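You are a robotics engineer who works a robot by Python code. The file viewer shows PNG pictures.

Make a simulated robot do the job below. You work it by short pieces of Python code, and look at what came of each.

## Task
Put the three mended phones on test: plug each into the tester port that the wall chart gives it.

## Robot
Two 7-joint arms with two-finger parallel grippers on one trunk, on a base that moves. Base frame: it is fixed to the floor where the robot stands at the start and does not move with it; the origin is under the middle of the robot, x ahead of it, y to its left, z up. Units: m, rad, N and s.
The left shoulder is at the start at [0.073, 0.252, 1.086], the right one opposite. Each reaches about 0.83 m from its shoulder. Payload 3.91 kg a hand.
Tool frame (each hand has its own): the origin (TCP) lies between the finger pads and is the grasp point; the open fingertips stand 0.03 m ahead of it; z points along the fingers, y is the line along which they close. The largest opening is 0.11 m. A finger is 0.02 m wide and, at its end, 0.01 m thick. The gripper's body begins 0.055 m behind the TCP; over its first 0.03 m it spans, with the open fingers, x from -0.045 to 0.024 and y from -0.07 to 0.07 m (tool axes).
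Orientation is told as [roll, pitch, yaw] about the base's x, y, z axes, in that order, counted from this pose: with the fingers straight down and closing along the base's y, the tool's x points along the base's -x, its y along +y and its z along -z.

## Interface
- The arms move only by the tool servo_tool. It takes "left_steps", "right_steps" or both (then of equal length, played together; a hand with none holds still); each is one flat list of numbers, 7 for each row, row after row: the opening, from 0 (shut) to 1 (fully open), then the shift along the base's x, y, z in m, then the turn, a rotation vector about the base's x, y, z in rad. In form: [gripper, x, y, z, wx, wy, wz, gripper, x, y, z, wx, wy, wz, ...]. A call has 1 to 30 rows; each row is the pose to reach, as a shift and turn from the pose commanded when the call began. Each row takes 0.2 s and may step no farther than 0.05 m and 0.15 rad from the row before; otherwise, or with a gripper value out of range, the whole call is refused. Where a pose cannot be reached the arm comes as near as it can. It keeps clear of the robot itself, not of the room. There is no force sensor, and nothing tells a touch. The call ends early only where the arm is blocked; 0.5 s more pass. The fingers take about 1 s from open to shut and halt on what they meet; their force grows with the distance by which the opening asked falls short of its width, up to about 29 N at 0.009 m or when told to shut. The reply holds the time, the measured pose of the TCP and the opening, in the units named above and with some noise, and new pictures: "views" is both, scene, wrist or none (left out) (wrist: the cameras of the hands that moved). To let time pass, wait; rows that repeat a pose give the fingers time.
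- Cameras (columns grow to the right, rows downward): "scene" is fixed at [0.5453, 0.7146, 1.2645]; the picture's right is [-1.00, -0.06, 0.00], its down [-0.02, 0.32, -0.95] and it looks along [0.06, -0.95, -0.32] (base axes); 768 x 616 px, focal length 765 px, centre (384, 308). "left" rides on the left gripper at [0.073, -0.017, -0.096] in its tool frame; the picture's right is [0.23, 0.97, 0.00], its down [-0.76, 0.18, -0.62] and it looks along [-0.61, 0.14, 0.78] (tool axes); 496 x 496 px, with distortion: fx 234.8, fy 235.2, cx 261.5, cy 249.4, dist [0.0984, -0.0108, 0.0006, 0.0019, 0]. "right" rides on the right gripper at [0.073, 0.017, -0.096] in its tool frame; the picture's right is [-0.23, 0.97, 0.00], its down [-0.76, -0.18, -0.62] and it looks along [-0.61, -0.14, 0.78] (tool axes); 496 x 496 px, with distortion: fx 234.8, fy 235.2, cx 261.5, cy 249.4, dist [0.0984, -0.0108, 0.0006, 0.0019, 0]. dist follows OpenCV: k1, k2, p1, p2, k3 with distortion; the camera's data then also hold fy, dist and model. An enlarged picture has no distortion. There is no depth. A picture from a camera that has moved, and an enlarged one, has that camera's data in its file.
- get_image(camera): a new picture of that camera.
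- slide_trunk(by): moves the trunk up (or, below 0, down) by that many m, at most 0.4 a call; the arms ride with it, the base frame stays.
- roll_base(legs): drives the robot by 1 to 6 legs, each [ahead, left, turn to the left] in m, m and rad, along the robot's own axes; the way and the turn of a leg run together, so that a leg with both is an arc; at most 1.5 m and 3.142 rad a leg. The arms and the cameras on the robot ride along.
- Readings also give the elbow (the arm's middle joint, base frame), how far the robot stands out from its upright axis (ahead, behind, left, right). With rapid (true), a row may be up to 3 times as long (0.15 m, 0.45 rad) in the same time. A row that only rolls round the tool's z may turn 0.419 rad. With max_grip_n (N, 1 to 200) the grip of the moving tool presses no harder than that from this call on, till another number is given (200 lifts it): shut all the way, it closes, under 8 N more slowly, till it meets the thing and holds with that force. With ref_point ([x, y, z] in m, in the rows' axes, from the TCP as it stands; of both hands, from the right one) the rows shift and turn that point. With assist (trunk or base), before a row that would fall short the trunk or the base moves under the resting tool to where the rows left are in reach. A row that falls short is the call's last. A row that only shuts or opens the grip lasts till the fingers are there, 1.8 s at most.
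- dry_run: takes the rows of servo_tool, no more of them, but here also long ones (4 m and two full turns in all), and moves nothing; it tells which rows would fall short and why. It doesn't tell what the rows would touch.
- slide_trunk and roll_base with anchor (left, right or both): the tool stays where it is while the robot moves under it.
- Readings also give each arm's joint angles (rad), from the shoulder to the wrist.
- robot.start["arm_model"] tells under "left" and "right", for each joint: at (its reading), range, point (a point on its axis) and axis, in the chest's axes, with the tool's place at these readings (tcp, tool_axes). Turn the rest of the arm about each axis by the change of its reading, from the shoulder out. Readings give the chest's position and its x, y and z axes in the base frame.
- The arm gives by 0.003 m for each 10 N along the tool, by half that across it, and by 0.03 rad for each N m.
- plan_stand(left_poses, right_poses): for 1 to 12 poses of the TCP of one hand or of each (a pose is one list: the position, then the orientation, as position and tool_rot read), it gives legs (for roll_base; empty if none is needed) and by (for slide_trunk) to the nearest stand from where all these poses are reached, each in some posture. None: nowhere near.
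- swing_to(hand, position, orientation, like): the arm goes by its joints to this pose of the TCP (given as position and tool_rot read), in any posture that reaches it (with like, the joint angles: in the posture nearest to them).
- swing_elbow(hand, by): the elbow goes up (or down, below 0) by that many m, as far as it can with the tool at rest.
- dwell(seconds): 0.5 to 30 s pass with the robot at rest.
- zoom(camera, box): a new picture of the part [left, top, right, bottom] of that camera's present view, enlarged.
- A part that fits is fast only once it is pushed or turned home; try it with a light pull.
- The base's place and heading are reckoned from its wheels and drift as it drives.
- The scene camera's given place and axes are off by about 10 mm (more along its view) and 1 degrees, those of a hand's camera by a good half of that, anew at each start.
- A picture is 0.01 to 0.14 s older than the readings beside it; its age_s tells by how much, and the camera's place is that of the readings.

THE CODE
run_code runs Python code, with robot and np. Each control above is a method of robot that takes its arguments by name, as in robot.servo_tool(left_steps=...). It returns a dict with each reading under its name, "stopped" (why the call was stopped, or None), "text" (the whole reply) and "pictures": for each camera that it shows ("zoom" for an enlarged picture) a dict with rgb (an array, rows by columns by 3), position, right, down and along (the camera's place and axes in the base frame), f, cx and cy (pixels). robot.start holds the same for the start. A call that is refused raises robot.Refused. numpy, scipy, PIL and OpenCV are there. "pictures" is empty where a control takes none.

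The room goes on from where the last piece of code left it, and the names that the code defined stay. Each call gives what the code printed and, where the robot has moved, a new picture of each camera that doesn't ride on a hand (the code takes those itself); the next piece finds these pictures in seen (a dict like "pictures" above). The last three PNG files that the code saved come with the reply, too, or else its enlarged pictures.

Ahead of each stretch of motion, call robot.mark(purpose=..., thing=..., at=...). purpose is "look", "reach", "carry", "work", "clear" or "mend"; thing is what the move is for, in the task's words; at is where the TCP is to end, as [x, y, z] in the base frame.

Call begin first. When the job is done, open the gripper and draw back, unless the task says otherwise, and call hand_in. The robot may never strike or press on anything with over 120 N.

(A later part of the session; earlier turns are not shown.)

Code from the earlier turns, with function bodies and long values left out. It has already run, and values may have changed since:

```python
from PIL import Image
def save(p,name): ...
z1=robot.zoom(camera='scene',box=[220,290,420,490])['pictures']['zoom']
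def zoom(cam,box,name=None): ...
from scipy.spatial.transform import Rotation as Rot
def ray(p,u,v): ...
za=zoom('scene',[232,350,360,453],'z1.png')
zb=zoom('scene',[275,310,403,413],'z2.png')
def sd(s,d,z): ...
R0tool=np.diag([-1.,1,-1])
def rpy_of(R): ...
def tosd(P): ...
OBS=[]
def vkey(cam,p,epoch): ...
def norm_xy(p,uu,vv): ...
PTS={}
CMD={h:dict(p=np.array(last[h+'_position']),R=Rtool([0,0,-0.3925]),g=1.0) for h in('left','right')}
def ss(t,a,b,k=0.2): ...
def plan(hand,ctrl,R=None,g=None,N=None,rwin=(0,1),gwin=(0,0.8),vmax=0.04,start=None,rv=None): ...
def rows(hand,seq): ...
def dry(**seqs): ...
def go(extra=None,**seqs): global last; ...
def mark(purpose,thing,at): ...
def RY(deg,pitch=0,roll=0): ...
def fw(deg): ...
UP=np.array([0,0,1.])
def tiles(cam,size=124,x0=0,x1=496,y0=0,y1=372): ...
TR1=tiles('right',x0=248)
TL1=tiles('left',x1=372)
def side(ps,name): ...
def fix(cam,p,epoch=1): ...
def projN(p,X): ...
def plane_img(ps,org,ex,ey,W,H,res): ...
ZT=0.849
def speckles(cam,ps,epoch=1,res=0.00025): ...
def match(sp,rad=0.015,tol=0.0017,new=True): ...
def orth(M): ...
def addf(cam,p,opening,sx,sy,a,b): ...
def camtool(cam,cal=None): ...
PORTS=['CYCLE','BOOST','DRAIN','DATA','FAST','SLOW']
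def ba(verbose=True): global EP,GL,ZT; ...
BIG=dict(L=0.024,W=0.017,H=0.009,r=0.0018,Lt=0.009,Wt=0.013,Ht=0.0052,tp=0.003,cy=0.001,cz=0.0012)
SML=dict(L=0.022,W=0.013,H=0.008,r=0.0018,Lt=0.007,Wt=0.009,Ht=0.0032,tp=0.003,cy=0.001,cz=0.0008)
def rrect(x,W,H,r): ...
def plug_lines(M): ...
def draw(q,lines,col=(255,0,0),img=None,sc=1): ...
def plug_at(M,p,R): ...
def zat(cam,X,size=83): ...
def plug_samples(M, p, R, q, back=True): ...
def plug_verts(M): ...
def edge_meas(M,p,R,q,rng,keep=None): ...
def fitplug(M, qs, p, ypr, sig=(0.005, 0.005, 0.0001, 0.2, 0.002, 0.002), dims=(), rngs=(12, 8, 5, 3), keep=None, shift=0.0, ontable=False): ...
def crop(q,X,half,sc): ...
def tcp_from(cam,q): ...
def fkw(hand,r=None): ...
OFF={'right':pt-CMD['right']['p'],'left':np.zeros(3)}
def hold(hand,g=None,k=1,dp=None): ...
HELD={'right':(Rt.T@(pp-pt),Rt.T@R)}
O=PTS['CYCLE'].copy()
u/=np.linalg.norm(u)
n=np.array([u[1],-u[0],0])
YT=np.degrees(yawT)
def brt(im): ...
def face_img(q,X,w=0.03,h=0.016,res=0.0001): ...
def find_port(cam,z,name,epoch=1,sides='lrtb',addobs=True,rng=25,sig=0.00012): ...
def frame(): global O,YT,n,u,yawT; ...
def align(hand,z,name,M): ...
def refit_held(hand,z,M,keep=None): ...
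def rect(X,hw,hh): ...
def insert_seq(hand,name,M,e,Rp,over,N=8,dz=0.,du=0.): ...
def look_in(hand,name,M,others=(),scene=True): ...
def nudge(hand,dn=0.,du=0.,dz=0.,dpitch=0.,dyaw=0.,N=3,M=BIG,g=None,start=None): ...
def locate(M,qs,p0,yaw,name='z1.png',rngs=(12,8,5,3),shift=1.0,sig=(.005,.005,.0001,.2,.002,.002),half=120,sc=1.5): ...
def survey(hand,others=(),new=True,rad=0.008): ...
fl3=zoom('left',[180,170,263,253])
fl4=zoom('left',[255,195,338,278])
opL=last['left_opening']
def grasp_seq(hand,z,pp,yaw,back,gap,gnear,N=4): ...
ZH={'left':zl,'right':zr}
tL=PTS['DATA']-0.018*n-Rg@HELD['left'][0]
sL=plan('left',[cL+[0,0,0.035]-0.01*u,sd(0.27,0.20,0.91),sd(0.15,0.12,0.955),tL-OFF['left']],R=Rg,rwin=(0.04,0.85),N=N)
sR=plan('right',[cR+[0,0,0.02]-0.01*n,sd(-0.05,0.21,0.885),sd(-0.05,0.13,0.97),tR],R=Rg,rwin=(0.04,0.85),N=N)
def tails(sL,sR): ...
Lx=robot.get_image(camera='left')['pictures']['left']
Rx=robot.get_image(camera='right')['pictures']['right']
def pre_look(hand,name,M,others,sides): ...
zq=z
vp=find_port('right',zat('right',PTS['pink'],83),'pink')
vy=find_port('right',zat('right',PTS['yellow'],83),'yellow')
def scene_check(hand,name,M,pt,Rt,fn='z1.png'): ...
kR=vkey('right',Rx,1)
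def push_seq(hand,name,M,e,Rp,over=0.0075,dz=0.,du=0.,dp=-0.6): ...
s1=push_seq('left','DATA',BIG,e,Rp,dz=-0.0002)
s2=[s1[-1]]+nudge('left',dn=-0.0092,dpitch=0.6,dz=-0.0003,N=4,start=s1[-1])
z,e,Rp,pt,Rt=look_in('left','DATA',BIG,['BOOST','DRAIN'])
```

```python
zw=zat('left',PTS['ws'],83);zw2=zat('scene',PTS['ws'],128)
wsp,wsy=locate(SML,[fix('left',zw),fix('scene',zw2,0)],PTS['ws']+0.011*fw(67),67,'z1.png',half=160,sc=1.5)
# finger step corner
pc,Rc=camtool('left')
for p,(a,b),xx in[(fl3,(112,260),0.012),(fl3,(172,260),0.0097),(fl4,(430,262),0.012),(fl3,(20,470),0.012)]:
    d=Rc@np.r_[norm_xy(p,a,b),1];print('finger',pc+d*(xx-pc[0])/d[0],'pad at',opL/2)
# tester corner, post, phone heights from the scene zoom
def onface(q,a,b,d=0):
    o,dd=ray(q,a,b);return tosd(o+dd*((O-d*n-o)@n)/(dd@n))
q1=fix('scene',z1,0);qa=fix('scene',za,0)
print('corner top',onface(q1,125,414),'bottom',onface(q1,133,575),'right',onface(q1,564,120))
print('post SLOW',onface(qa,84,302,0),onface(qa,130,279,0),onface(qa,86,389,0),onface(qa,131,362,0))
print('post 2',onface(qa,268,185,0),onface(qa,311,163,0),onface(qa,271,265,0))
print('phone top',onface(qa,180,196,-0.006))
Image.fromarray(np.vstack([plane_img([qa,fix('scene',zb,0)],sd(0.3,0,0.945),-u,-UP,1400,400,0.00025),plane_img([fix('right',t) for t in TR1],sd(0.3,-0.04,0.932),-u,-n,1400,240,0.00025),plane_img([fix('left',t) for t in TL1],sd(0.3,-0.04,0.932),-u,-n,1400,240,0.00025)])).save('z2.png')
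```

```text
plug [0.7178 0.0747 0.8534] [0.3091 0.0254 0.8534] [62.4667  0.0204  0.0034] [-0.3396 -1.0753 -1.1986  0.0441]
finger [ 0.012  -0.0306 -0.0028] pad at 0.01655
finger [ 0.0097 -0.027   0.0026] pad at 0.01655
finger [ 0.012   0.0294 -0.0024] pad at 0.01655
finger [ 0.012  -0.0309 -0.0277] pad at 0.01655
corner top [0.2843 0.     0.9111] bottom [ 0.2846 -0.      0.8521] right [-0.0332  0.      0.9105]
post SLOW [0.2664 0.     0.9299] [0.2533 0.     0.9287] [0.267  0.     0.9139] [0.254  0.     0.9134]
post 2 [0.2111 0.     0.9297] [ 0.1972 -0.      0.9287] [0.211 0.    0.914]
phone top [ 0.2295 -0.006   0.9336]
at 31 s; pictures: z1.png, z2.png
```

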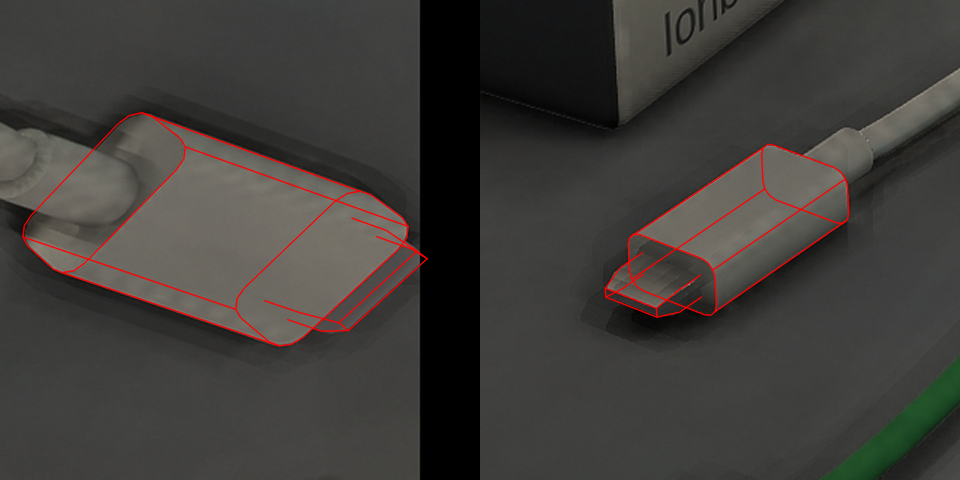

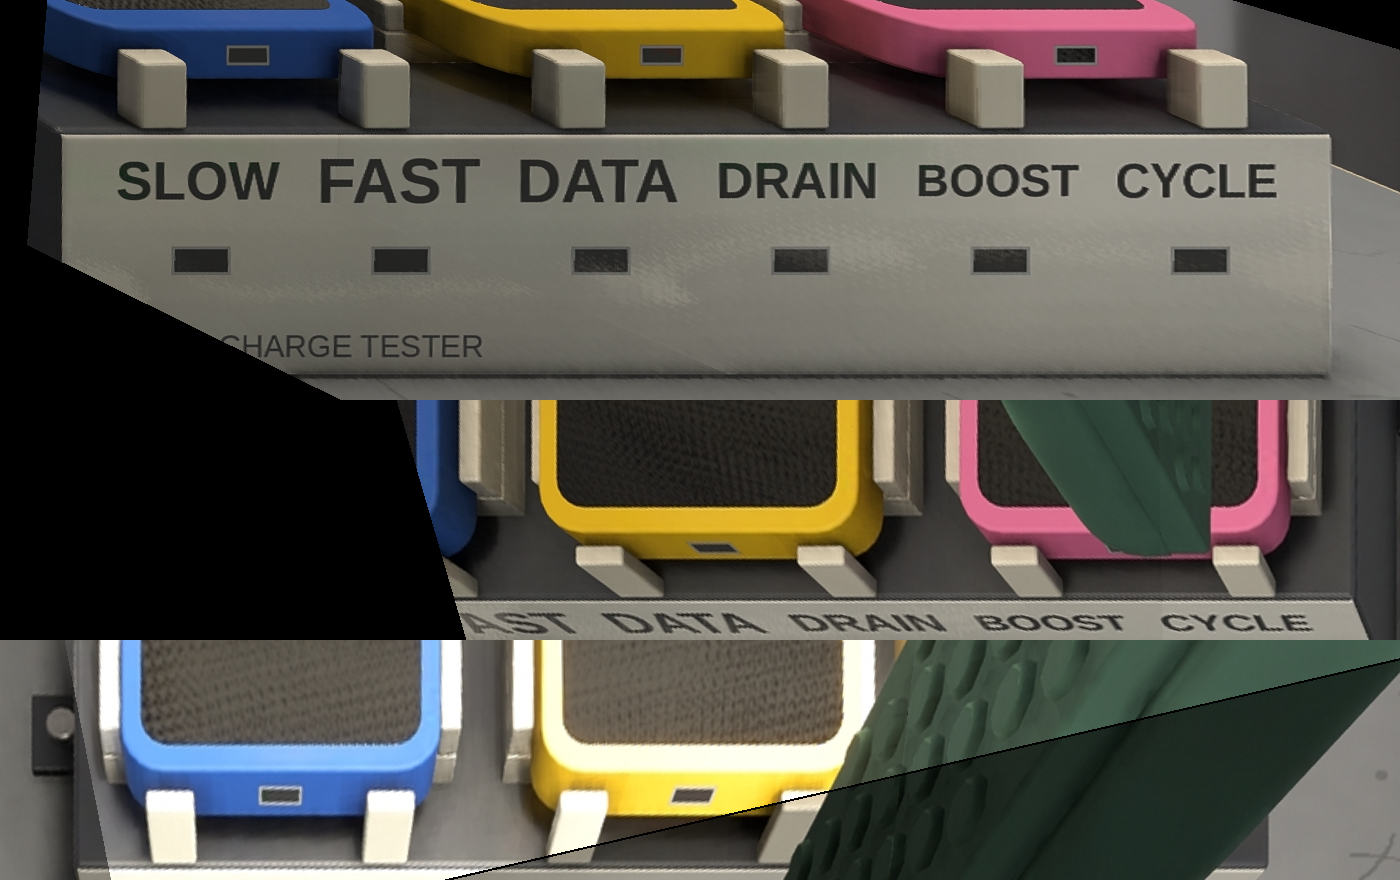

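```python
s1=nudge('left',dn=0.002,N=1,g=0.16)+hold('left',0.26,2,0.002*n)
c=s1[-1];s2=plan('left',[c['p']+[0,0,0.03]-0.004*n],N=3,start=c)
mark('clear',"the orange cable's tester plug",s2[-1]['p'])
r=go(left=s1+s2)
zk=zat('left',PTS['DATA']-0.012*n,110);save(zk,'z3.png')
OFF['left']=np.array([-0.0013,-0.0003,0.0008]);OFF['right']=np.array([-0.001,-0.0005,0.0008])
GS=0.0148
tL=wsp-GS*fw(wsy)-0.007*n;tL[2]=ZT+0.03+0.028
c=CMD['left']['p']
sL=plan('left',[c+[0,0,0.02]-0.05*n+0.02*u,tL+[0,0,0.065]-0.03*n,tL-OFF['left']],R=RY(wsy+1),g=0.195,rwin=(0.05,0.88),N=17)
Rg=RY(YT-0.2);tR=PTS['pink']-0.0145*n-Rg@HELD['right'][0]
c=CMD['right']['p']
sR=hold('right',k=7)+plan('right',[tR-0.025*n+[0,0,0.003],tR-OFF['right']],R=Rg,N=10)
for a,b in zip(sL,sR): print(tosd(a['p']),round(np.degrees(rpy_of(a['R'])[2])),tosd(b['p']))
dry(left=sL,right=sR)
```

```text
left rows 6 t 32.6 pos [ 0.667  -0.0752  0.9379] err(mm) [ 1.6 -0.   0.8] rot [  0.06  -0.17 -22.23] rerr [-0.0002 -0.0032  0.0017] open 0.0289 q [2.227, 0.26, -1.609, 1.491, 1.684, -1.571, 1.23] chest [0.2136, 0.0799, 1.0961]
[0.1516 0.0202 0.9381] -22 [-0.0499  0.055   0.965 ]
[0.1543 0.025  0.9402] -21 [-0.0499  0.055   0.965 ]
[0.1597 0.0315 0.9431] -16 [-0.0499  0.055   0.965 ]
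[0.1686 0.0387 0.9466] -9 [-0.0499  0.055   0.965 ]
[0.1809 0.0453 0.95  ] -2 [-0.0499  0.055   0.965 ]
[0.1942 0.0501 0.9525] 6 [-0.0499  0.055   0.965 ]
[0.2081 0.0533 0.9541] 14 [-0.0499  0.055   0.965 ]
[0.2223 0.0551 0.9546] 21 [-0.047   0.0547  0.9647]
[0.2366 0.0558 0.9538] 29 [-0.0403  0.0541  0.9638]
[0.2507 0.0552 0.9517] 36 [-0.0297  0.0527  0.9625]
[0.2643 0.0533 0.9477] 44 [-0.0192  0.0509  0.9611]
[0.2767 0.0499 0.9413] 52 [-0.0088  0.0485  0.9597]
[0.2867 0.0452 0.9323] 58 [0.0012 0.0451 0.9581]
[0.2922 0.0403 0.9228] 62 [0.0106 0.0401 0.9564]
[0.2944 0.0365 0.915 ] 63 [0.0181 0.0328 0.9545]
[0.2951 0.0339 0.9097] 63 [0.0206 0.0266 0.9534]
[0.2952 0.0327 0.9072] 63 [0.0209 0.0237 0.9529]
every row is in reach
at 33 s; pictures: scene, z3.png
```

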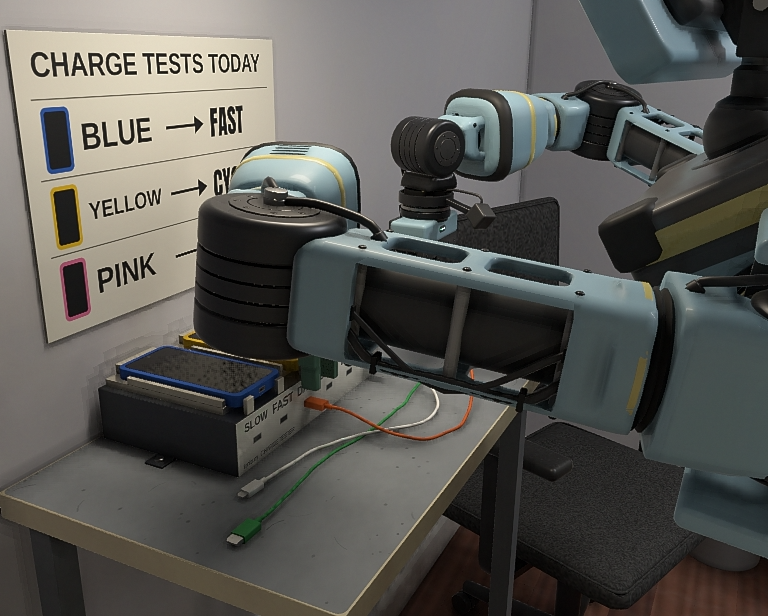

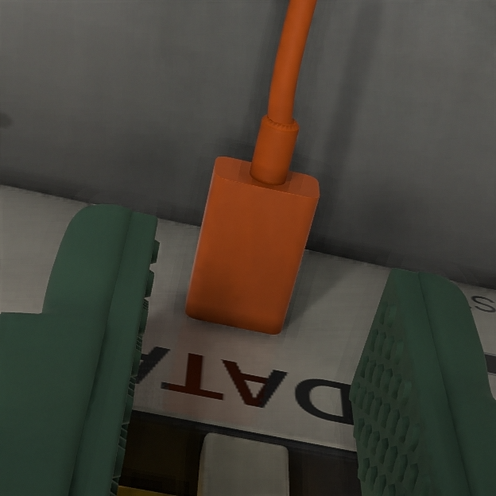

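```python
mark('carry',"the orange cable's phone plug, to the pink phone",tR)
r=go(left=sL,right=sR)
Lx=robot.get_image(camera='left')['pictures']['left'];Rx=robot.get_image(camera='right')['pictures']['right'];side([Lx,Rx],'z3.png')
z,e,Rp,pt,Rt=pre_look('right','pink',SML,['DRAIN','yellow'],'rtb');zq=z
```

```text
left rows 17 t 36.3 pos [0.7065 0.0638 0.9087] err(mm) [ 0.7 -0.7  1.5] rot [ 0.11 -0.23 63.6 ] rerr [0.0045 0.     0.0023] open 0.0219 q [2.243, 0.66, -1.726, 1.775, 1.667, -1.485, 2.602] chest [0.2145, 0.0797, 1.0982]
right rows 17 t 36.3 pos [ 0.6107 -0.1921  0.9529] err(mm) [-0.5  0.9 -0. ] rot [  0.    -0.29 -22.23] rerr [-0.0019 -0.0046  0.0005] open 0.0116 q [2.389, 0.449, -1.792, 1.646, 1.817, -1.457, 1.15] chest [0.2145, 0.0797, 1.0982]
speckles 17 matched 13 shift [-0.0004 -0.0005]
pink tip error mm: along u -0.05, up -0.47, gap 7.82 yaw err 0.13 pitch -0.26 roll -0.19 tcp-cmd [-1.1 -0.5  0.2]
at 36 s; pictures: scene, z3.png, z1.png, z2.png
```

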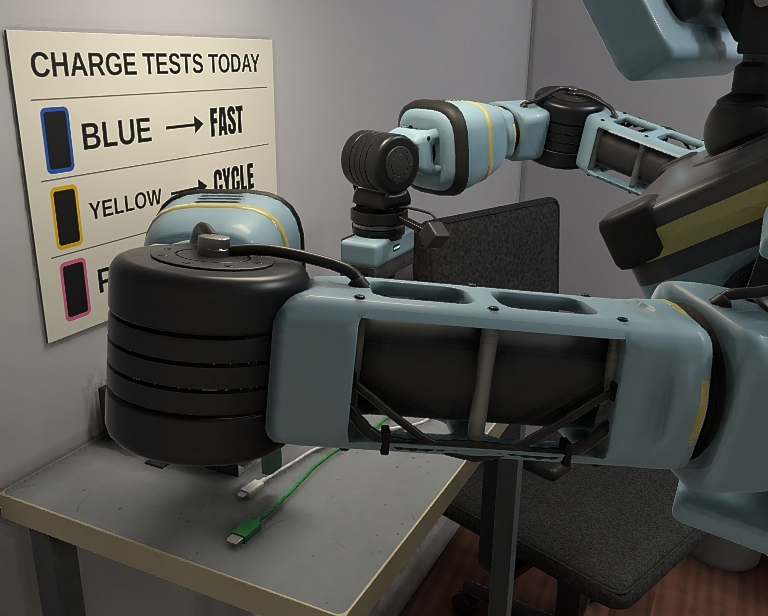

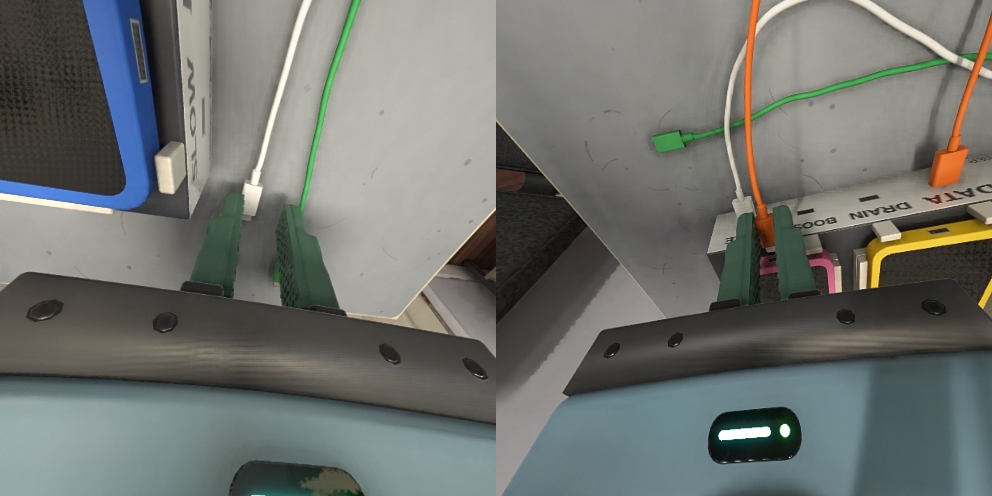

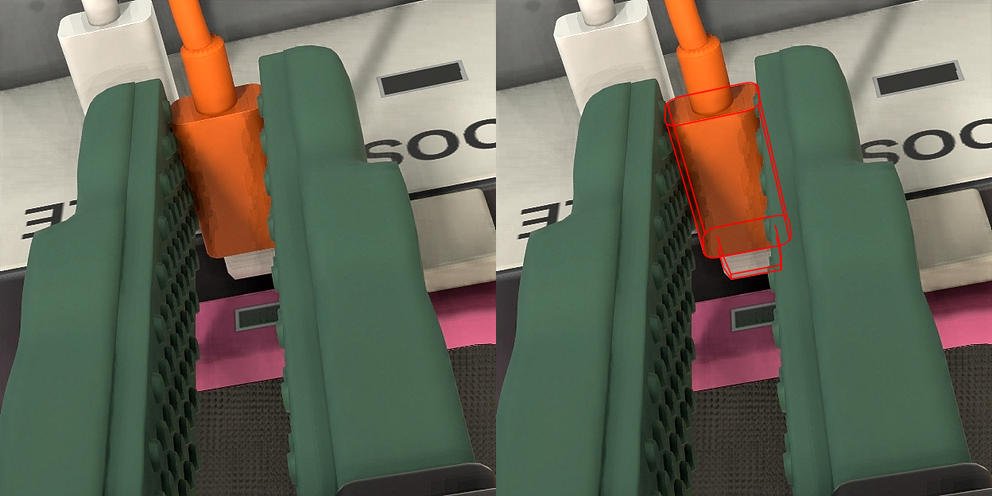

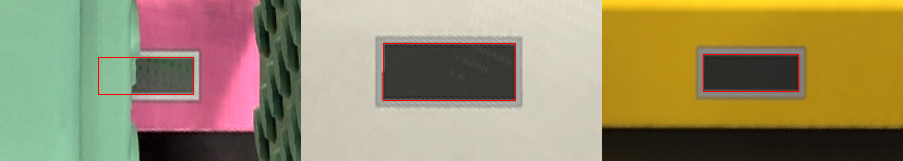

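```python
s1=insert_seq('right','pink',SML,e,Rp,0.001,N=7,dz=-0.0003)
mark('work',"the orange cable's phone plug, into the pink phone",s1[-1]['p'])
r=go(right=s1)
z,e,Rp,pt,Rt=look_in('right','pink',SML,['DRAIN','yellow'],scene=False)
```

```text
right rows 7 t 38.0 pos [ 0.6209 -0.1975  0.9536] err(mm) [-4.6  1.2  0.5] rot [ -0.17   0.4  -22.12] rerr [-0.0001  0.0076  0.0047] open 0.0116 q [2.375, 0.424, -1.787, 1.576, 1.824, -1.477, 1.107] chest [0.2121, 0.081, 1.0991]
speckles 17 matched 13 shift [-0.0004 -0.0001]
pink tip error mm: along u 0.24, up -0.52, gap -3.80 yaw err 0.18 pitch 0.45 roll -0.33 tcp-cmd [-4.2  1.   0.3]
at 38 s; pictures: scene, z1.png
```

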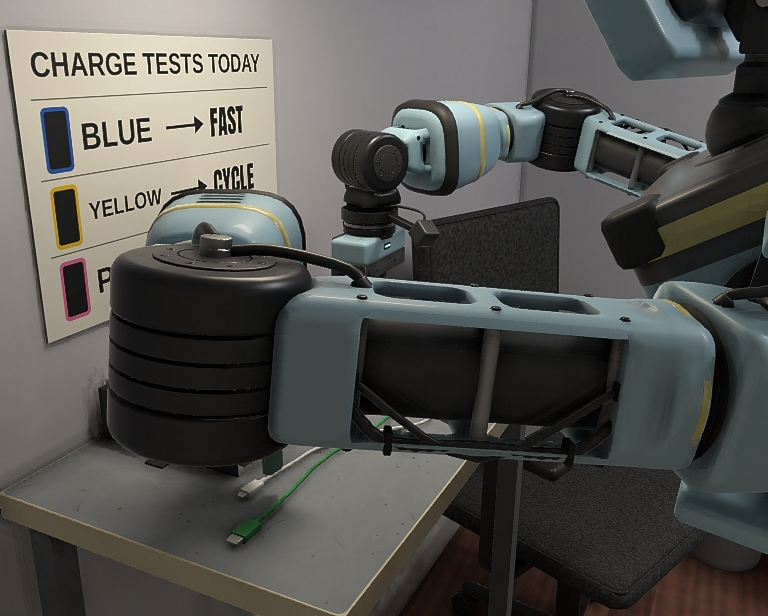

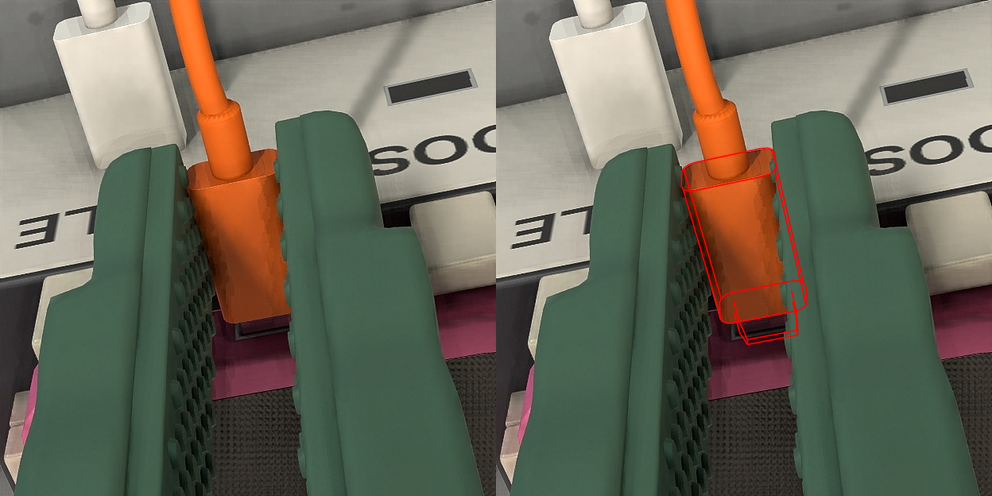

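```python
s1=nudge('right',dn=0.0068,dpitch=-0.55,dz=0.0003,N=4)
s2=[s1[-1]]+nudge('right',dn=-0.0088,dpitch=0.6,dz=-0.0003,N=4,start=s1[-1])
mark('work',"the orange cable's phone plug: press home and try with a light pull",s2[-1]['p'])
r=go(right=s1+s2)
z,e,Rp,pt,Rt=look_in('right','pink',SML,['DRAIN','yellow'],scene=False)
```

```text
right rows 9 t 40.0 pos [ 0.6246 -0.1988  0.9541] err(mm) [ 0.9 -0.8  1. ] rot [ -0.11  -0.29 -22.17] rerr [-0.0041 -0.0047  0.0037] open 0.0116 q [2.402, 0.424, -1.81, 1.58, 1.834, -1.456, 1.105] chest [0.2148, 0.0796, 1.0959]
speckles 14 matched 12 shift [-0.0004  0.0002]
pink tip error mm: along u 0.39, up -0.32, gap -7.74 yaw err 0.08 pitch -0.19 roll -0.27 tcp-cmd [ 1.1 -0.9  0.2]
at 40 s; pictures: scene, z1.png
```

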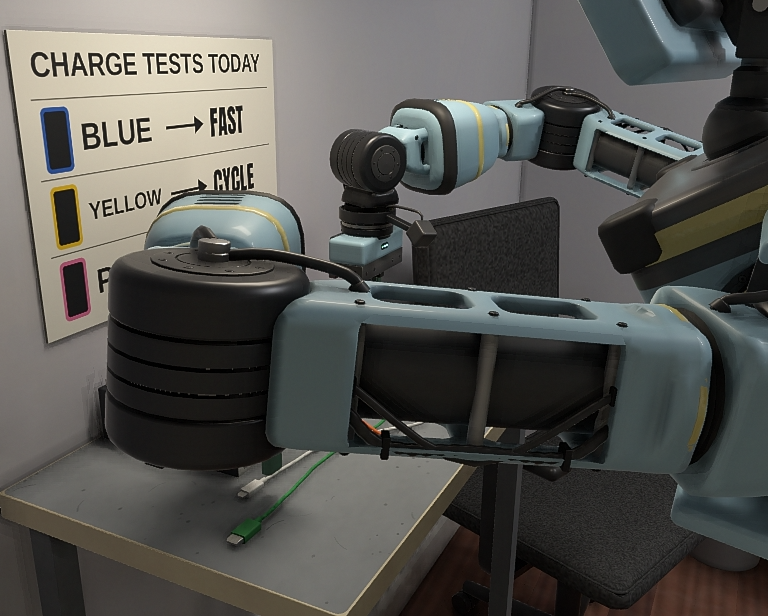

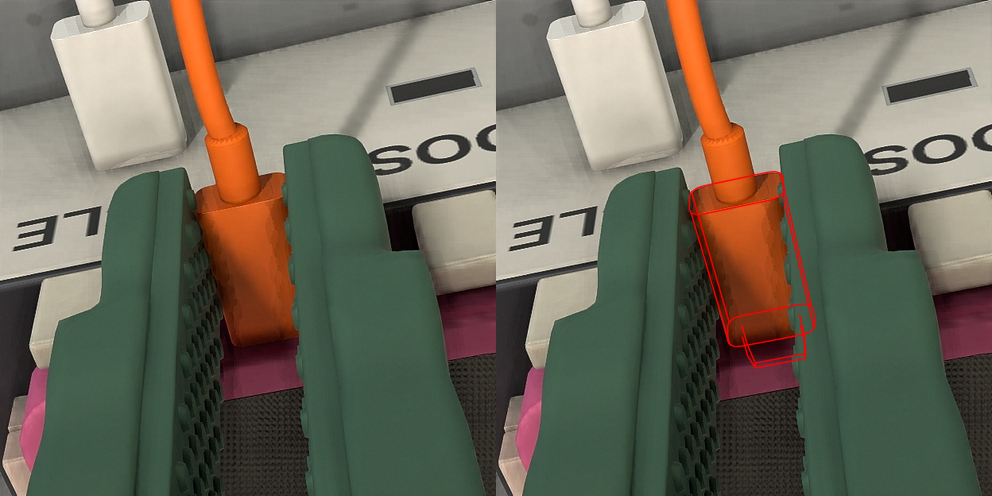

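```python
s1=nudge('right',dn=0.0015,N=1,g=0.12)+hold('right',0.168,2,0.0015*n)
c=s1[-1];s2=plan('right',[c['p']+[0,0,0.006]-0.003*n,c['p']+[0,0,0.022]-0.005*n],N=3,start=c)
mark('clear',"the orange cable's phone plug",s2[-1]['p'])
r=go(right=s1+s2)
zk=zat('right',PTS['pink']-0.012*n,110);save(zk,'z3.png')
TL=survey('left',rad=0.005);ba(False);frame()
zl=zat('left',wsp-0.01*fw(wsy),100)
wsp,wsy=locate(SML,[fix('left',zl)],wsp,wsy,'z1.png',half=200,sc=1,shift=0)
pt,Rt=tcp_from('left',fix('left',zl));print(tosd(pt),(pt-CMD['left']['p'])*1e3,np.degrees(rpy_of(Rt)))
zg=zat('right',PTS['gs'],83)
gsp,gsy=locate(SML,[fix('right',zg)],PTS['gs']+0.011*fw(-113),-113,'z2.png',half=200,sc=1,shift=0)
```

```text
right rows 6 t 41.6 pos [ 0.6193 -0.197   0.9757] err(mm) [-1.1 -0.4  0.6] rot [ -0.29   0.17 -22.23] rerr [-0.0038  0.0039  0.0027] open 0.0183 q [2.431, 0.426, -1.782, 1.578, 1.864, -1.504, 1.107] chest [0.2145, 0.0796, 1.0959]
speckles 9 matched 7 shift [ 0.0016 -0.0014]
plug [0.7178 0.075  0.8537] [0.3092 0.0253 0.8537] [62.4453  0.0135 -0.004 ] [ 0. -0.]
[0.2951 0.0335 0.908 ] [-0.8974  0.4465  0.8678] [ 0.1623 -0.1299 63.4967]
plug [ 0.5366 -0.2486  0.8537] [-0.0586  0.0719  0.8537] [-113.0875   -0.0173    0.008 ] [-0.  0.]
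at 42 s; pictures: scene, z3.png, z1.png, z2.png
```

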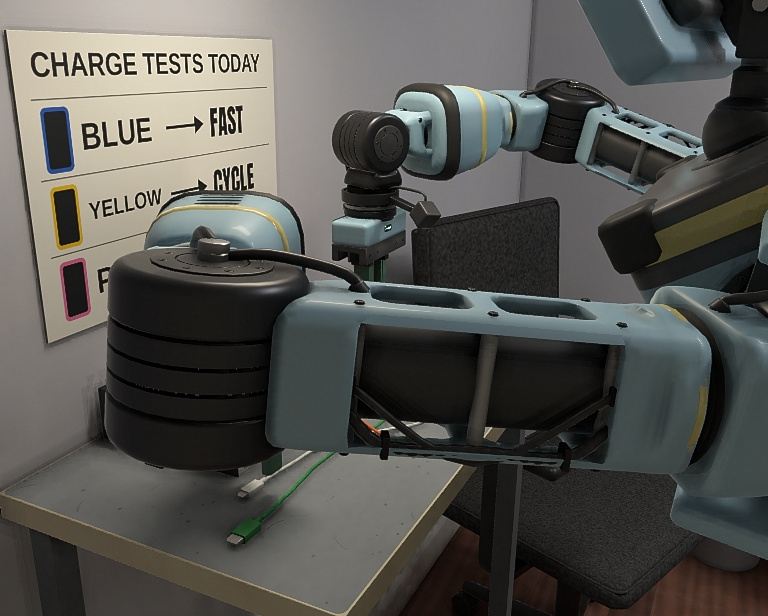

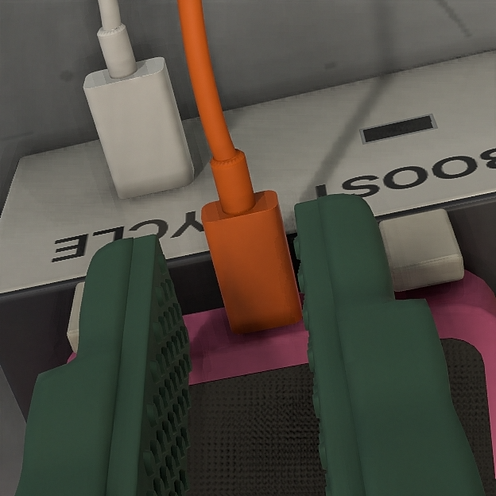

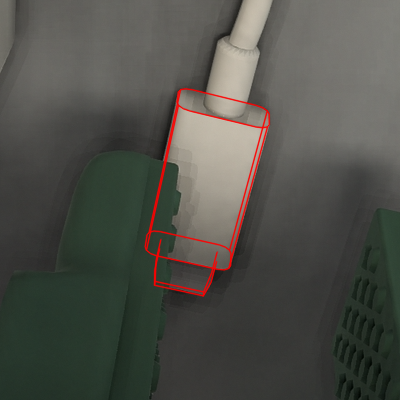

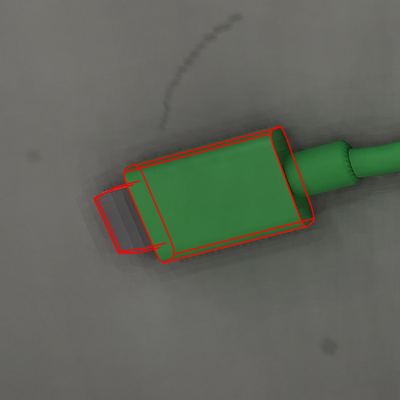

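```python
off=pt-CMD['left']['p'];t=wsp-GS*fw(wsy)+0.0012*fw(wsy+90);t[2]=ZT+0.03+0.0006;print(tosd(t))
sL=plan('left',[t-off+[0,0,0.016]-0.001*n,t-off],R=RY(wsy+0.3),N=5)
mark('reach',"the white cable's phone plug",t)
r=go(left=sL)
zl=zat('left',wsp-0.01*fw(wsy),100);TL=survey('left',rad=0.005);ba(False);frame()
p_,y_=locate(SML,[fix('left',zl)],wsp,wsy,'z1.png',half=200,sc=1,shift=0)
pt,Rt=tcp_from('left',fix('left',zl));print('gap',pt[2]-0.03-ZT,'plug in tool',Rt.T@(p_-pt),(pt-CMD['left']['p'])*1e3)
zpre=zl;pre_in=Rt.T@(p_-pt)
save(robot.get_image(camera='left')['pictures']['left'],'l.png')
```

```text
[0.2946 0.0279 0.8808]
left rows 5 t 42.8 pos [0.7112 0.0624 0.881 ] err(mm) [0.4 0.4 1. ] rot [ 0.06  0.34 63.03] rerr [-0.0049  0.0036  0.0049] open 0.0219 q [2.199, 0.654, -1.735, 1.756, 1.627, -1.449, 2.581] chest [0.2145, 0.0796, 1.0959]
speckles 2 matched 2 shift [-0.0002  0.002 ]
plug [0.7174 0.0744 0.8535] [0.3087 0.0255 0.8535] [62.381   0.0704  0.002 ] [ 0. -0.]
gap 0.0008243067723754383 plug in tool [-0.0138 -0.0011  0.0273] [-0.4221  0.7856  0.9277]
at 43 s; pictures: scene, z1.png, l.png
```

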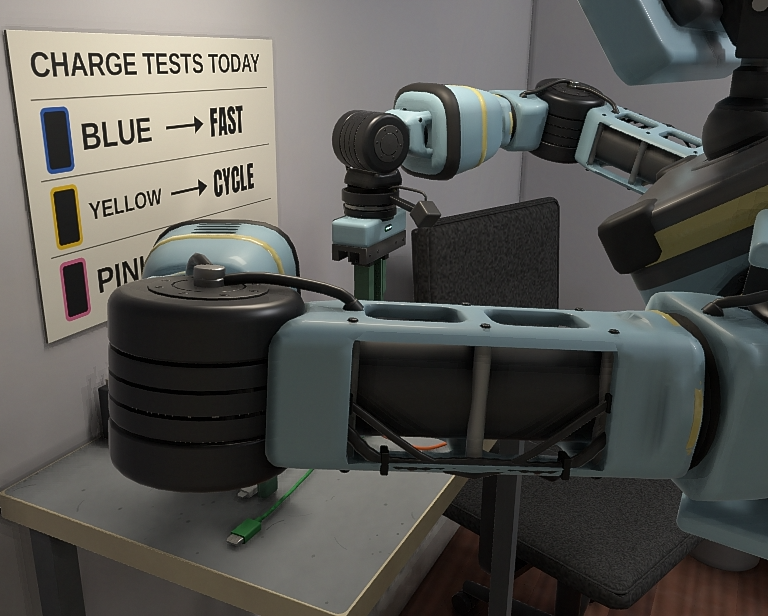

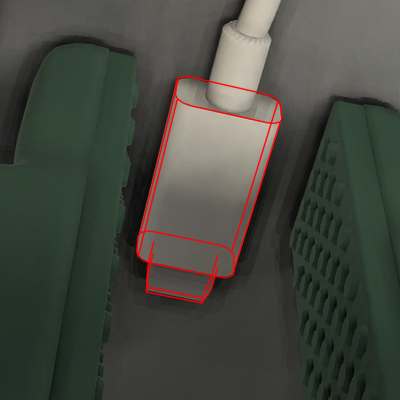

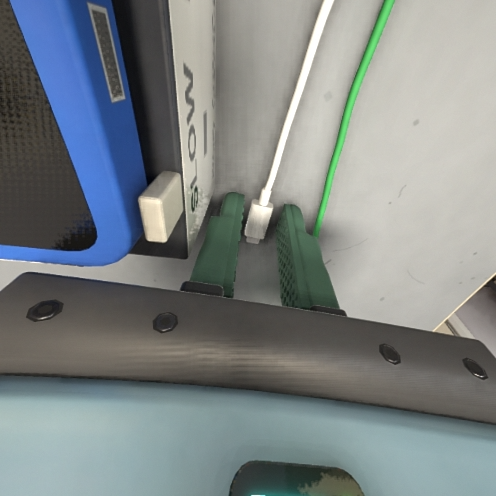

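```python
dp=-0.001*fw(wsy)
mark('reach',"the white cable's phone plug",CMD['left']['p']+dp)
r=go(left=hold('left',0.16,1,dp)+hold('left',0.0,1,dp))
zl=zat('left',wsp-0.01*fw(wsy),100);TL=tiles('left',y1=248)
T2=[zoom('left',[x,y,x+124,y+124]) for x,y in[(320,60),(340,160),(370,0),(310,200)]]
match(speckles('left',TL+T2),rad=0.005);ba(False);frame()
HELD['left']=(np.array([-0.0148,0,0.0272]),R0tool.copy());refit_held('left',zl,SML)
q=fix('left',zl);pt,Rt=tcp_from('left',q);print('gap',pt[2]-0.03-ZT,(pt-CMD['left']['p'])*1e3)
side([zl,draw(q,plug_at(SML,pt+Rt@HELD['left'][0],Rt@HELD['left'][1]))],'z1.png');ZH['left']=zl
```

```text
left rows 2 t 43.5 pos [0.7106 0.0601 0.881 ] err(mm) [ 0.3 -1.   1. ] rot [ 0.06  0.34 63.03] rerr [-0.0049  0.0036  0.0049] open 0.0117 q [2.199, 0.653, -1.735, 1.758, 1.625, -1.449, 2.587] chest [0.2145, 0.0797, 1.0959]
speckles 5 matched 4 shift [0.0003 0.0016]
held [-0.0152 -0.0001  0.0273] [ 1.1282 -0.2026 -0.0969]
gap 0.0008581905598754602 [-1.2291  0.0554  0.8998]
at 44 s; pictures: scene, z1.png
```

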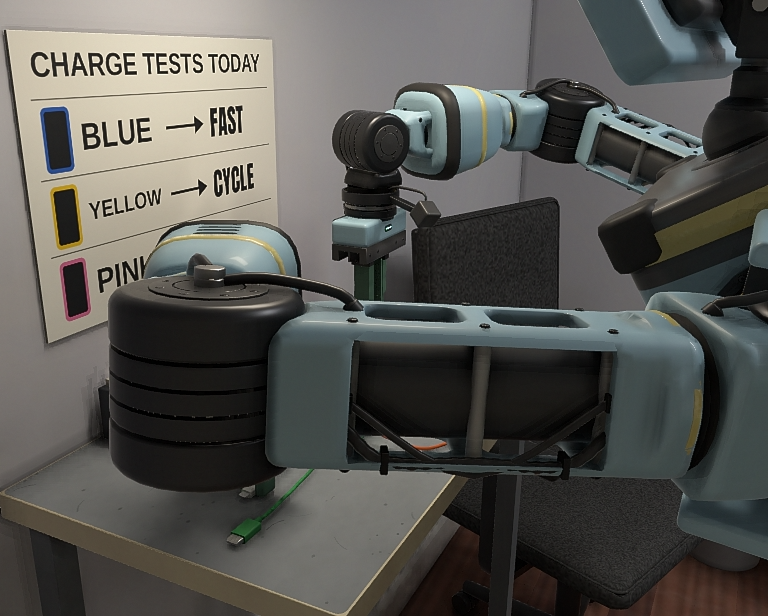

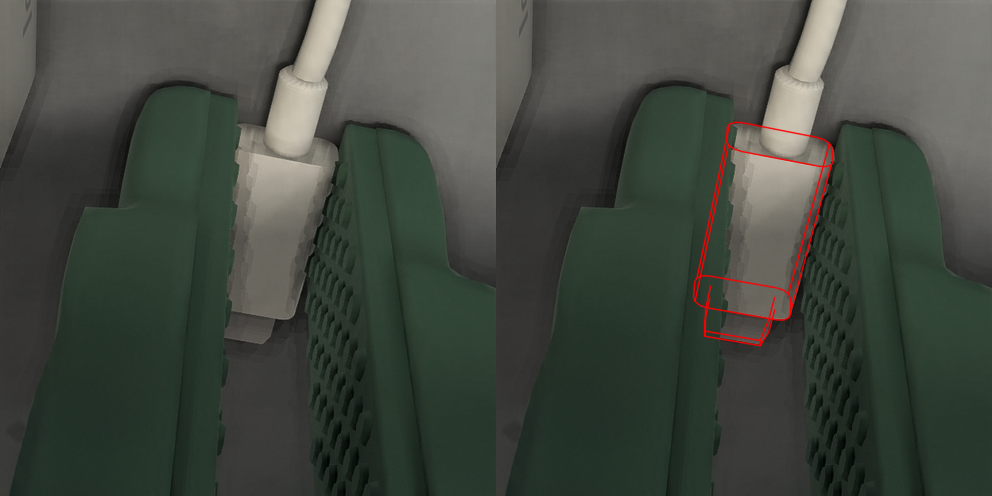

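```python
def refit_held(hand,z,M,keep=None):
    q=fix(hand,z);pt,Rt=tcp_from(hand,q);p0=pt+Rt@(HELD[hand][0]*[1,0,1]);yaw=Rot.from_matrix(Rt@R0tool).as_euler('ZYX')[0]
    o,d=q['position'],p0-q['position'];p0=o+d*(ZT+M['H']/2-o[2])/d[2]
    Mx,pp,ypr,R,sh=fitplug(M,[q],p0,[yaw,0,0],sig=(.005,.005,.00005,.003,.002,.002),keep=keep,rngs=(8,5,3))
    HELD[hand]=(Rt.T@(pp-pt),Rt.T@R);print('held',HELD[hand][0],np.degrees(Rot.from_matrix(R0tool@HELD[hand][1]).as_euler('ZYX')))
refit_held('left',zl,SML)
OFF['left']=np.array([-0.001,0.0,0.0006])
Rg=RY(YT-0.2);tL=PTS['yellow']-0.0145*n-Rg@HELD['left'][0]
c=CMD['left']['p']
sL=plan('left',[c+[0,0,0.05]-0.018*n,sd(0.24,0.14,0.965),sd(0.125,0.11,0.965),tL-OFF['left']],R=Rg,rwin=(0.14,0.88),N=21)
tR=gsp-0.0155*fw(gsy);tR[2]=ZT+0.03+0.024
c=CMD['right']['p']
sR=plan('right',[c+[0,0,0.008]-0.03*n-0.03*u,tR+[0,0,0.085]-0.012*u,tR-OFF['right']],R=RY(gsy),g=0.23,rwin=(0.03,0.9),N=17)
for a,b in zip(sL,sR+[sR[-1]]*4): print(tosd(a['p']),round(np.degrees(rpy_of(a['R'])[2])),tosd(b['p']),round(np.degrees(rpy_of(b['R'])[2])))
dry(left=sL,right=sR+[sR[-1]]*4)
```

```text
held [-0.0152 -0.0002  0.0273] [ 0.0995 -0.2707 -0.0937]
[0.2936 0.0282 0.8827] 63 [0.0195 0.0152 0.9755] -23
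[0.2931 0.0307 0.8879] 63 [0.0164 0.0183 0.9763] -25
[0.2917 0.0353 0.8951] 63 [0.0114 0.0229 0.9774] -30
[0.2884 0.0422 0.9038] 62 [0.0046 0.0289 0.9786] -38
[0.2827 0.0514 0.9134] 58 [-0.0038  0.0358  0.9793] -45
[0.2742 0.0619 0.9229] 52 [-0.0123  0.0427  0.979 ] -53
[0.2639 0.0719 0.9311] 46 [-0.0207  0.0493  0.9771] -61
[0.2518 0.0809 0.9382] 39 [-0.0287  0.0555  0.973 ] -68
[0.2383 0.0883 0.9443] 32 [-0.0354  0.0608  0.9663] -76
[0.2235 0.0937 0.9494] 25 [-0.0401  0.0648  0.9574] -84
[0.2077 0.0967 0.9535] 18 [-0.0429  0.0676  0.9472] -91
[0.1915 0.0967 0.9565] 11 [-0.0442  0.0694  0.9366] -99
[0.1753 0.0935 0.9584] 5 [-0.0443  0.0704  0.9257] -106
[0.1602 0.0868 0.9593] -2 [-0.0438  0.0708  0.9166] -111
[0.1471 0.0767 0.9592] -9 [-0.0431  0.0709  0.9098] -113
[0.1367 0.0639 0.9582] -15 [-0.0425  0.071   0.9053] -113
[0.1303 0.051  0.9569] -20 [-0.0422  0.0709  0.9032] -113
[0.1272 0.04   0.9556] -22 [-0.0422  0.0709  0.9032] -113
[0.1259 0.0315 0.9545] -22 [-0.0422  0.0709  0.9032] -113
[0.1255 0.0257 0.9537] -22 [-0.0422  0.0709  0.9032] -113
[0.1255 0.0228 0.9534] -22 [-0.0422  0.0709  0.9032] -113
every row is in reach
at 44 s; pictures: scene
```

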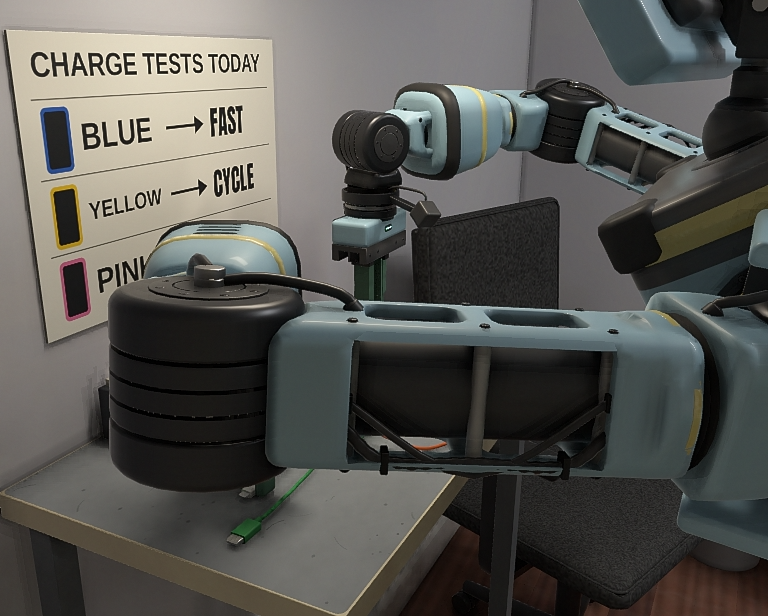

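```python
tR=gsp-0.0155*fw(gsy)-0.03*u-0.004*n;tR[2]=ZT+0.03+0.03
c=CMD['right']['p']
sR=plan('right',[c+[0,0,0.008]-0.03*n-0.03*u,tR+[0,0,0.075],tR-OFF['right']],R=RY(gsy),g=0.23,rwin=(0.03,0.9),N=17)
mark('carry',"the white cable's phone plug, to the yellow phone",tL)
r=go(left=sL,right=sR)
Lx=robot.get_image(camera='left')['pictures']['left'];Rx=robot.get_image(camera='right')['pictures']['right'];side([Lx,Rx],'z3.png')
z,e,Rp,pt,Rt=pre_look('left','yellow',SML,['BOOST','FAST'],'ltb');zq=z
```

```text
left rows 21 t 48.0 pos [ 0.6504 -0.0955  0.9545] err(mm) [-0.8  0.9  1.1] rot [  0.    -0.06 -21.89] rerr [-0.0004 -0.0009  0.0061] open 0.0117 q [2.25, 0.192, -1.59, 1.447, 1.707, -1.595, 1.265] chest [0.2152, 0.0795, 1.0956]
right rows 21 t 48.0 pos [ 0.5279 -0.2609  0.9104] err(mm) [-0.8 -0.8  1.2] rot [  -0.06    0.06 -113.1 ] rerr [ 0.0013  0.0005 -0.0003] open 0.0254 q [2.496, 0.73, -2.016, 1.962, 1.777, -1.304, 2.723] chest [0.2152, 0.0795, 1.0956]
speckles 13 matched 11 shift [0.0008 0.0021]
yellow tip error mm: along u 0.38, up 0.29, gap 7.98 yaw err 0.37 pitch -0.37 roll -0.10 tcp-cmd [-1.1  0.1  0.8]
at 48 s; pictures: scene, z3.png, z1.png, z2.png
```

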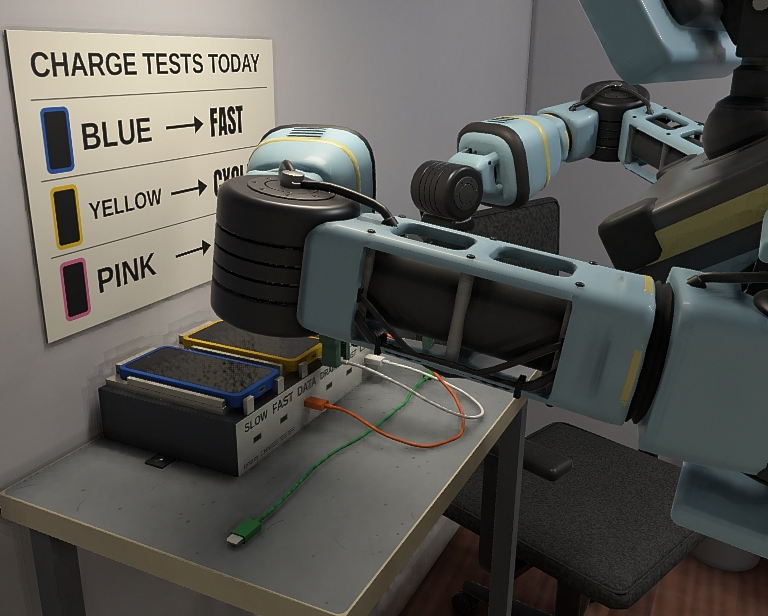

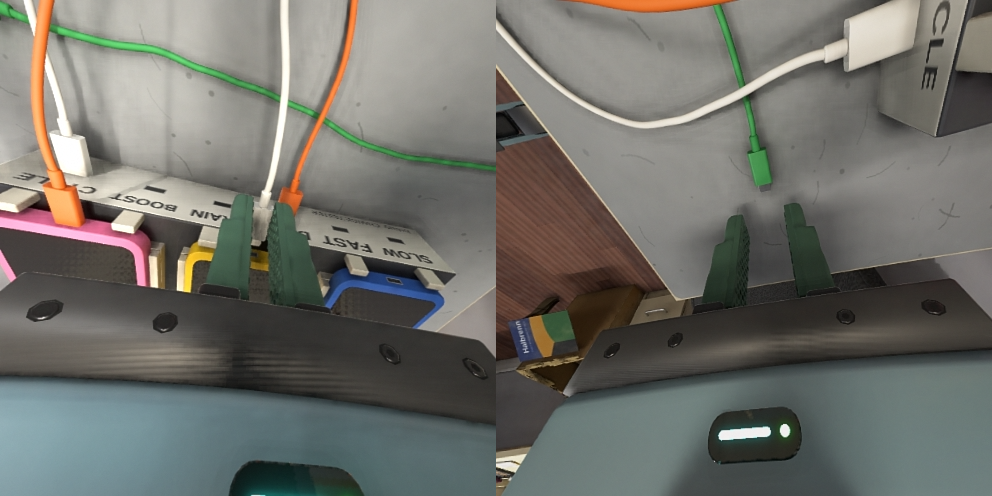

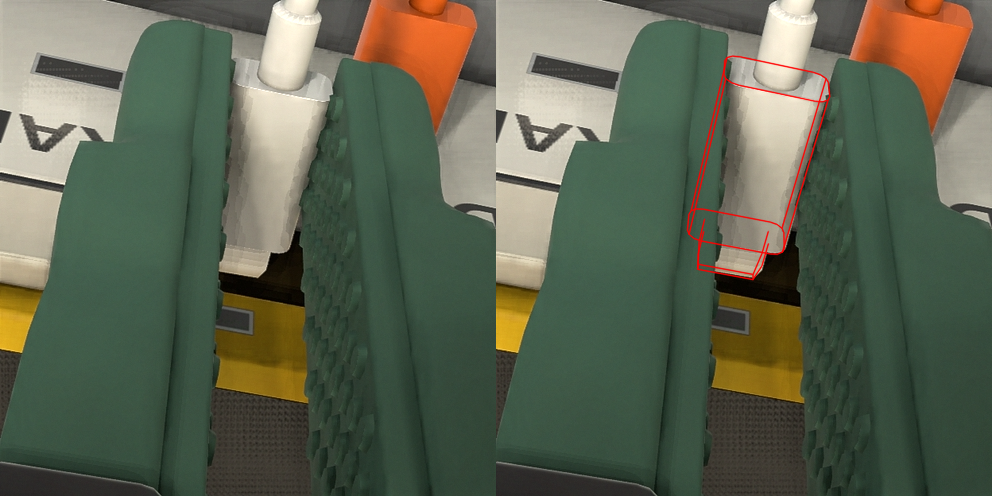

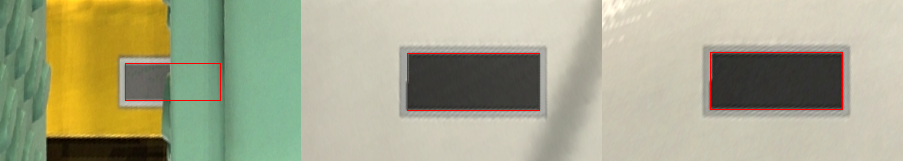

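```python
vs=[find_port('left',zat('left',PTS[m],83),m,sides=s) for m,s in(('yellow','ltb'),('blue','lrtb'),('SLOW','lrtb'))];side(vs,'z2.png')
ba(False);frame();e,Rp,pt,Rt=align('left',zq,'yellow',SML)
scene_check('left','yellow',SML,pt,Rt)
q=fix('left',zq);Mx,pp,ypr,R,sh=fitplug(SML,[q],pt+Rt@HELD['left'][0],Rot.from_matrix(Rp).as_euler('ZYX'),sig=(.002,.002,.00005,.004,.002,.002),rngs=(6,4,3),keep=lambda v:v[1]>-0.002)
print(Rt.T@(pp-pt),HELD['left'][0],np.degrees(ypr)-[YT,0,0])
for m in ['pink','yellow','blue']: print(m,tosd(PTS[m]))
```

```text
yellow tip error mm: along u 0.33, up 0.31, gap 7.97 yaw err 0.38 pitch -0.37 roll -0.08 tcp-cmd [-1.1  0.1  0.8]
scene px/mm up [[-0.1719 -9.5339]] n [[-8.8073 -1.8   ]]
[-0.0152 -0.0002  0.0273] [-0.0152 -0.0002  0.0273] [ 0.564  -0.345  -0.0829]
pink [ 0.0201 -0.0059  0.9267]
yellow [ 0.1249 -0.006   0.9266]
blue [ 0.2297 -0.006   0.9266]
at 48 s; pictures: z2.png, z1.png
```

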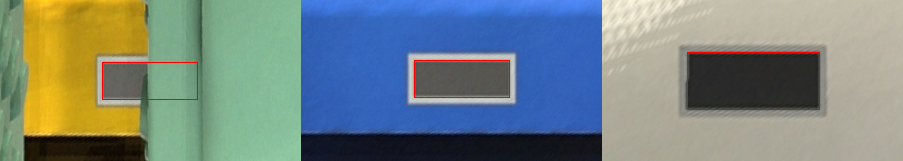

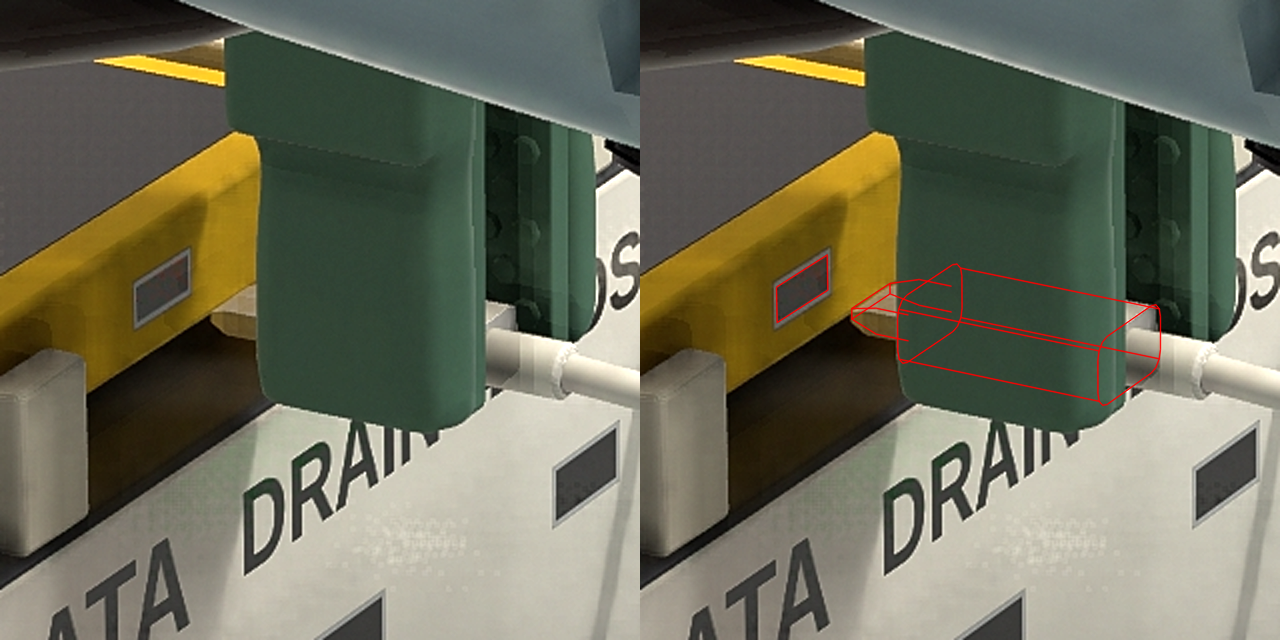

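```python
s1=push_seq('left','yellow',SML,e,Rp,over=0.0078,dz=0.0,dp=-0.35)
s2=[s1[-1]]+nudge('left',dn=-0.0088,dpitch=0.6,dz=-0.0003,N=4,start=s1[-1])
mark('work',"the white cable's phone plug, into the yellow phone",s2[-1]['p'])
r=go(left=s1+s2)
z,e,Rp,pt,Rt=look_in('left','yellow',SML,['BOOST','FAST','blue'])
```

```text
left rows 16 t 52.3 pos [ 0.6632 -0.1024  0.9546] err(mm) [-0.6 -0.7  1.5] rot [  0.     0.06 -22.69] rerr [-0.0013 -0.0031 -0.0012] open 0.0117 q [2.239, 0.173, -1.583, 1.379, 1.698, -1.607, 1.203] chest [0.2153, 0.0796, 1.0956]
speckles 14 matched 11 shift [0.0013 0.0008]
yellow tip error mm: along u 0.16, up 0.24, gap -6.71 yaw err -0.54 pitch -0.20 roll -0.03 tcp-cmd [-0. -0.  1.]
at 52 s; pictures: scene, z1.png, z2.png
```

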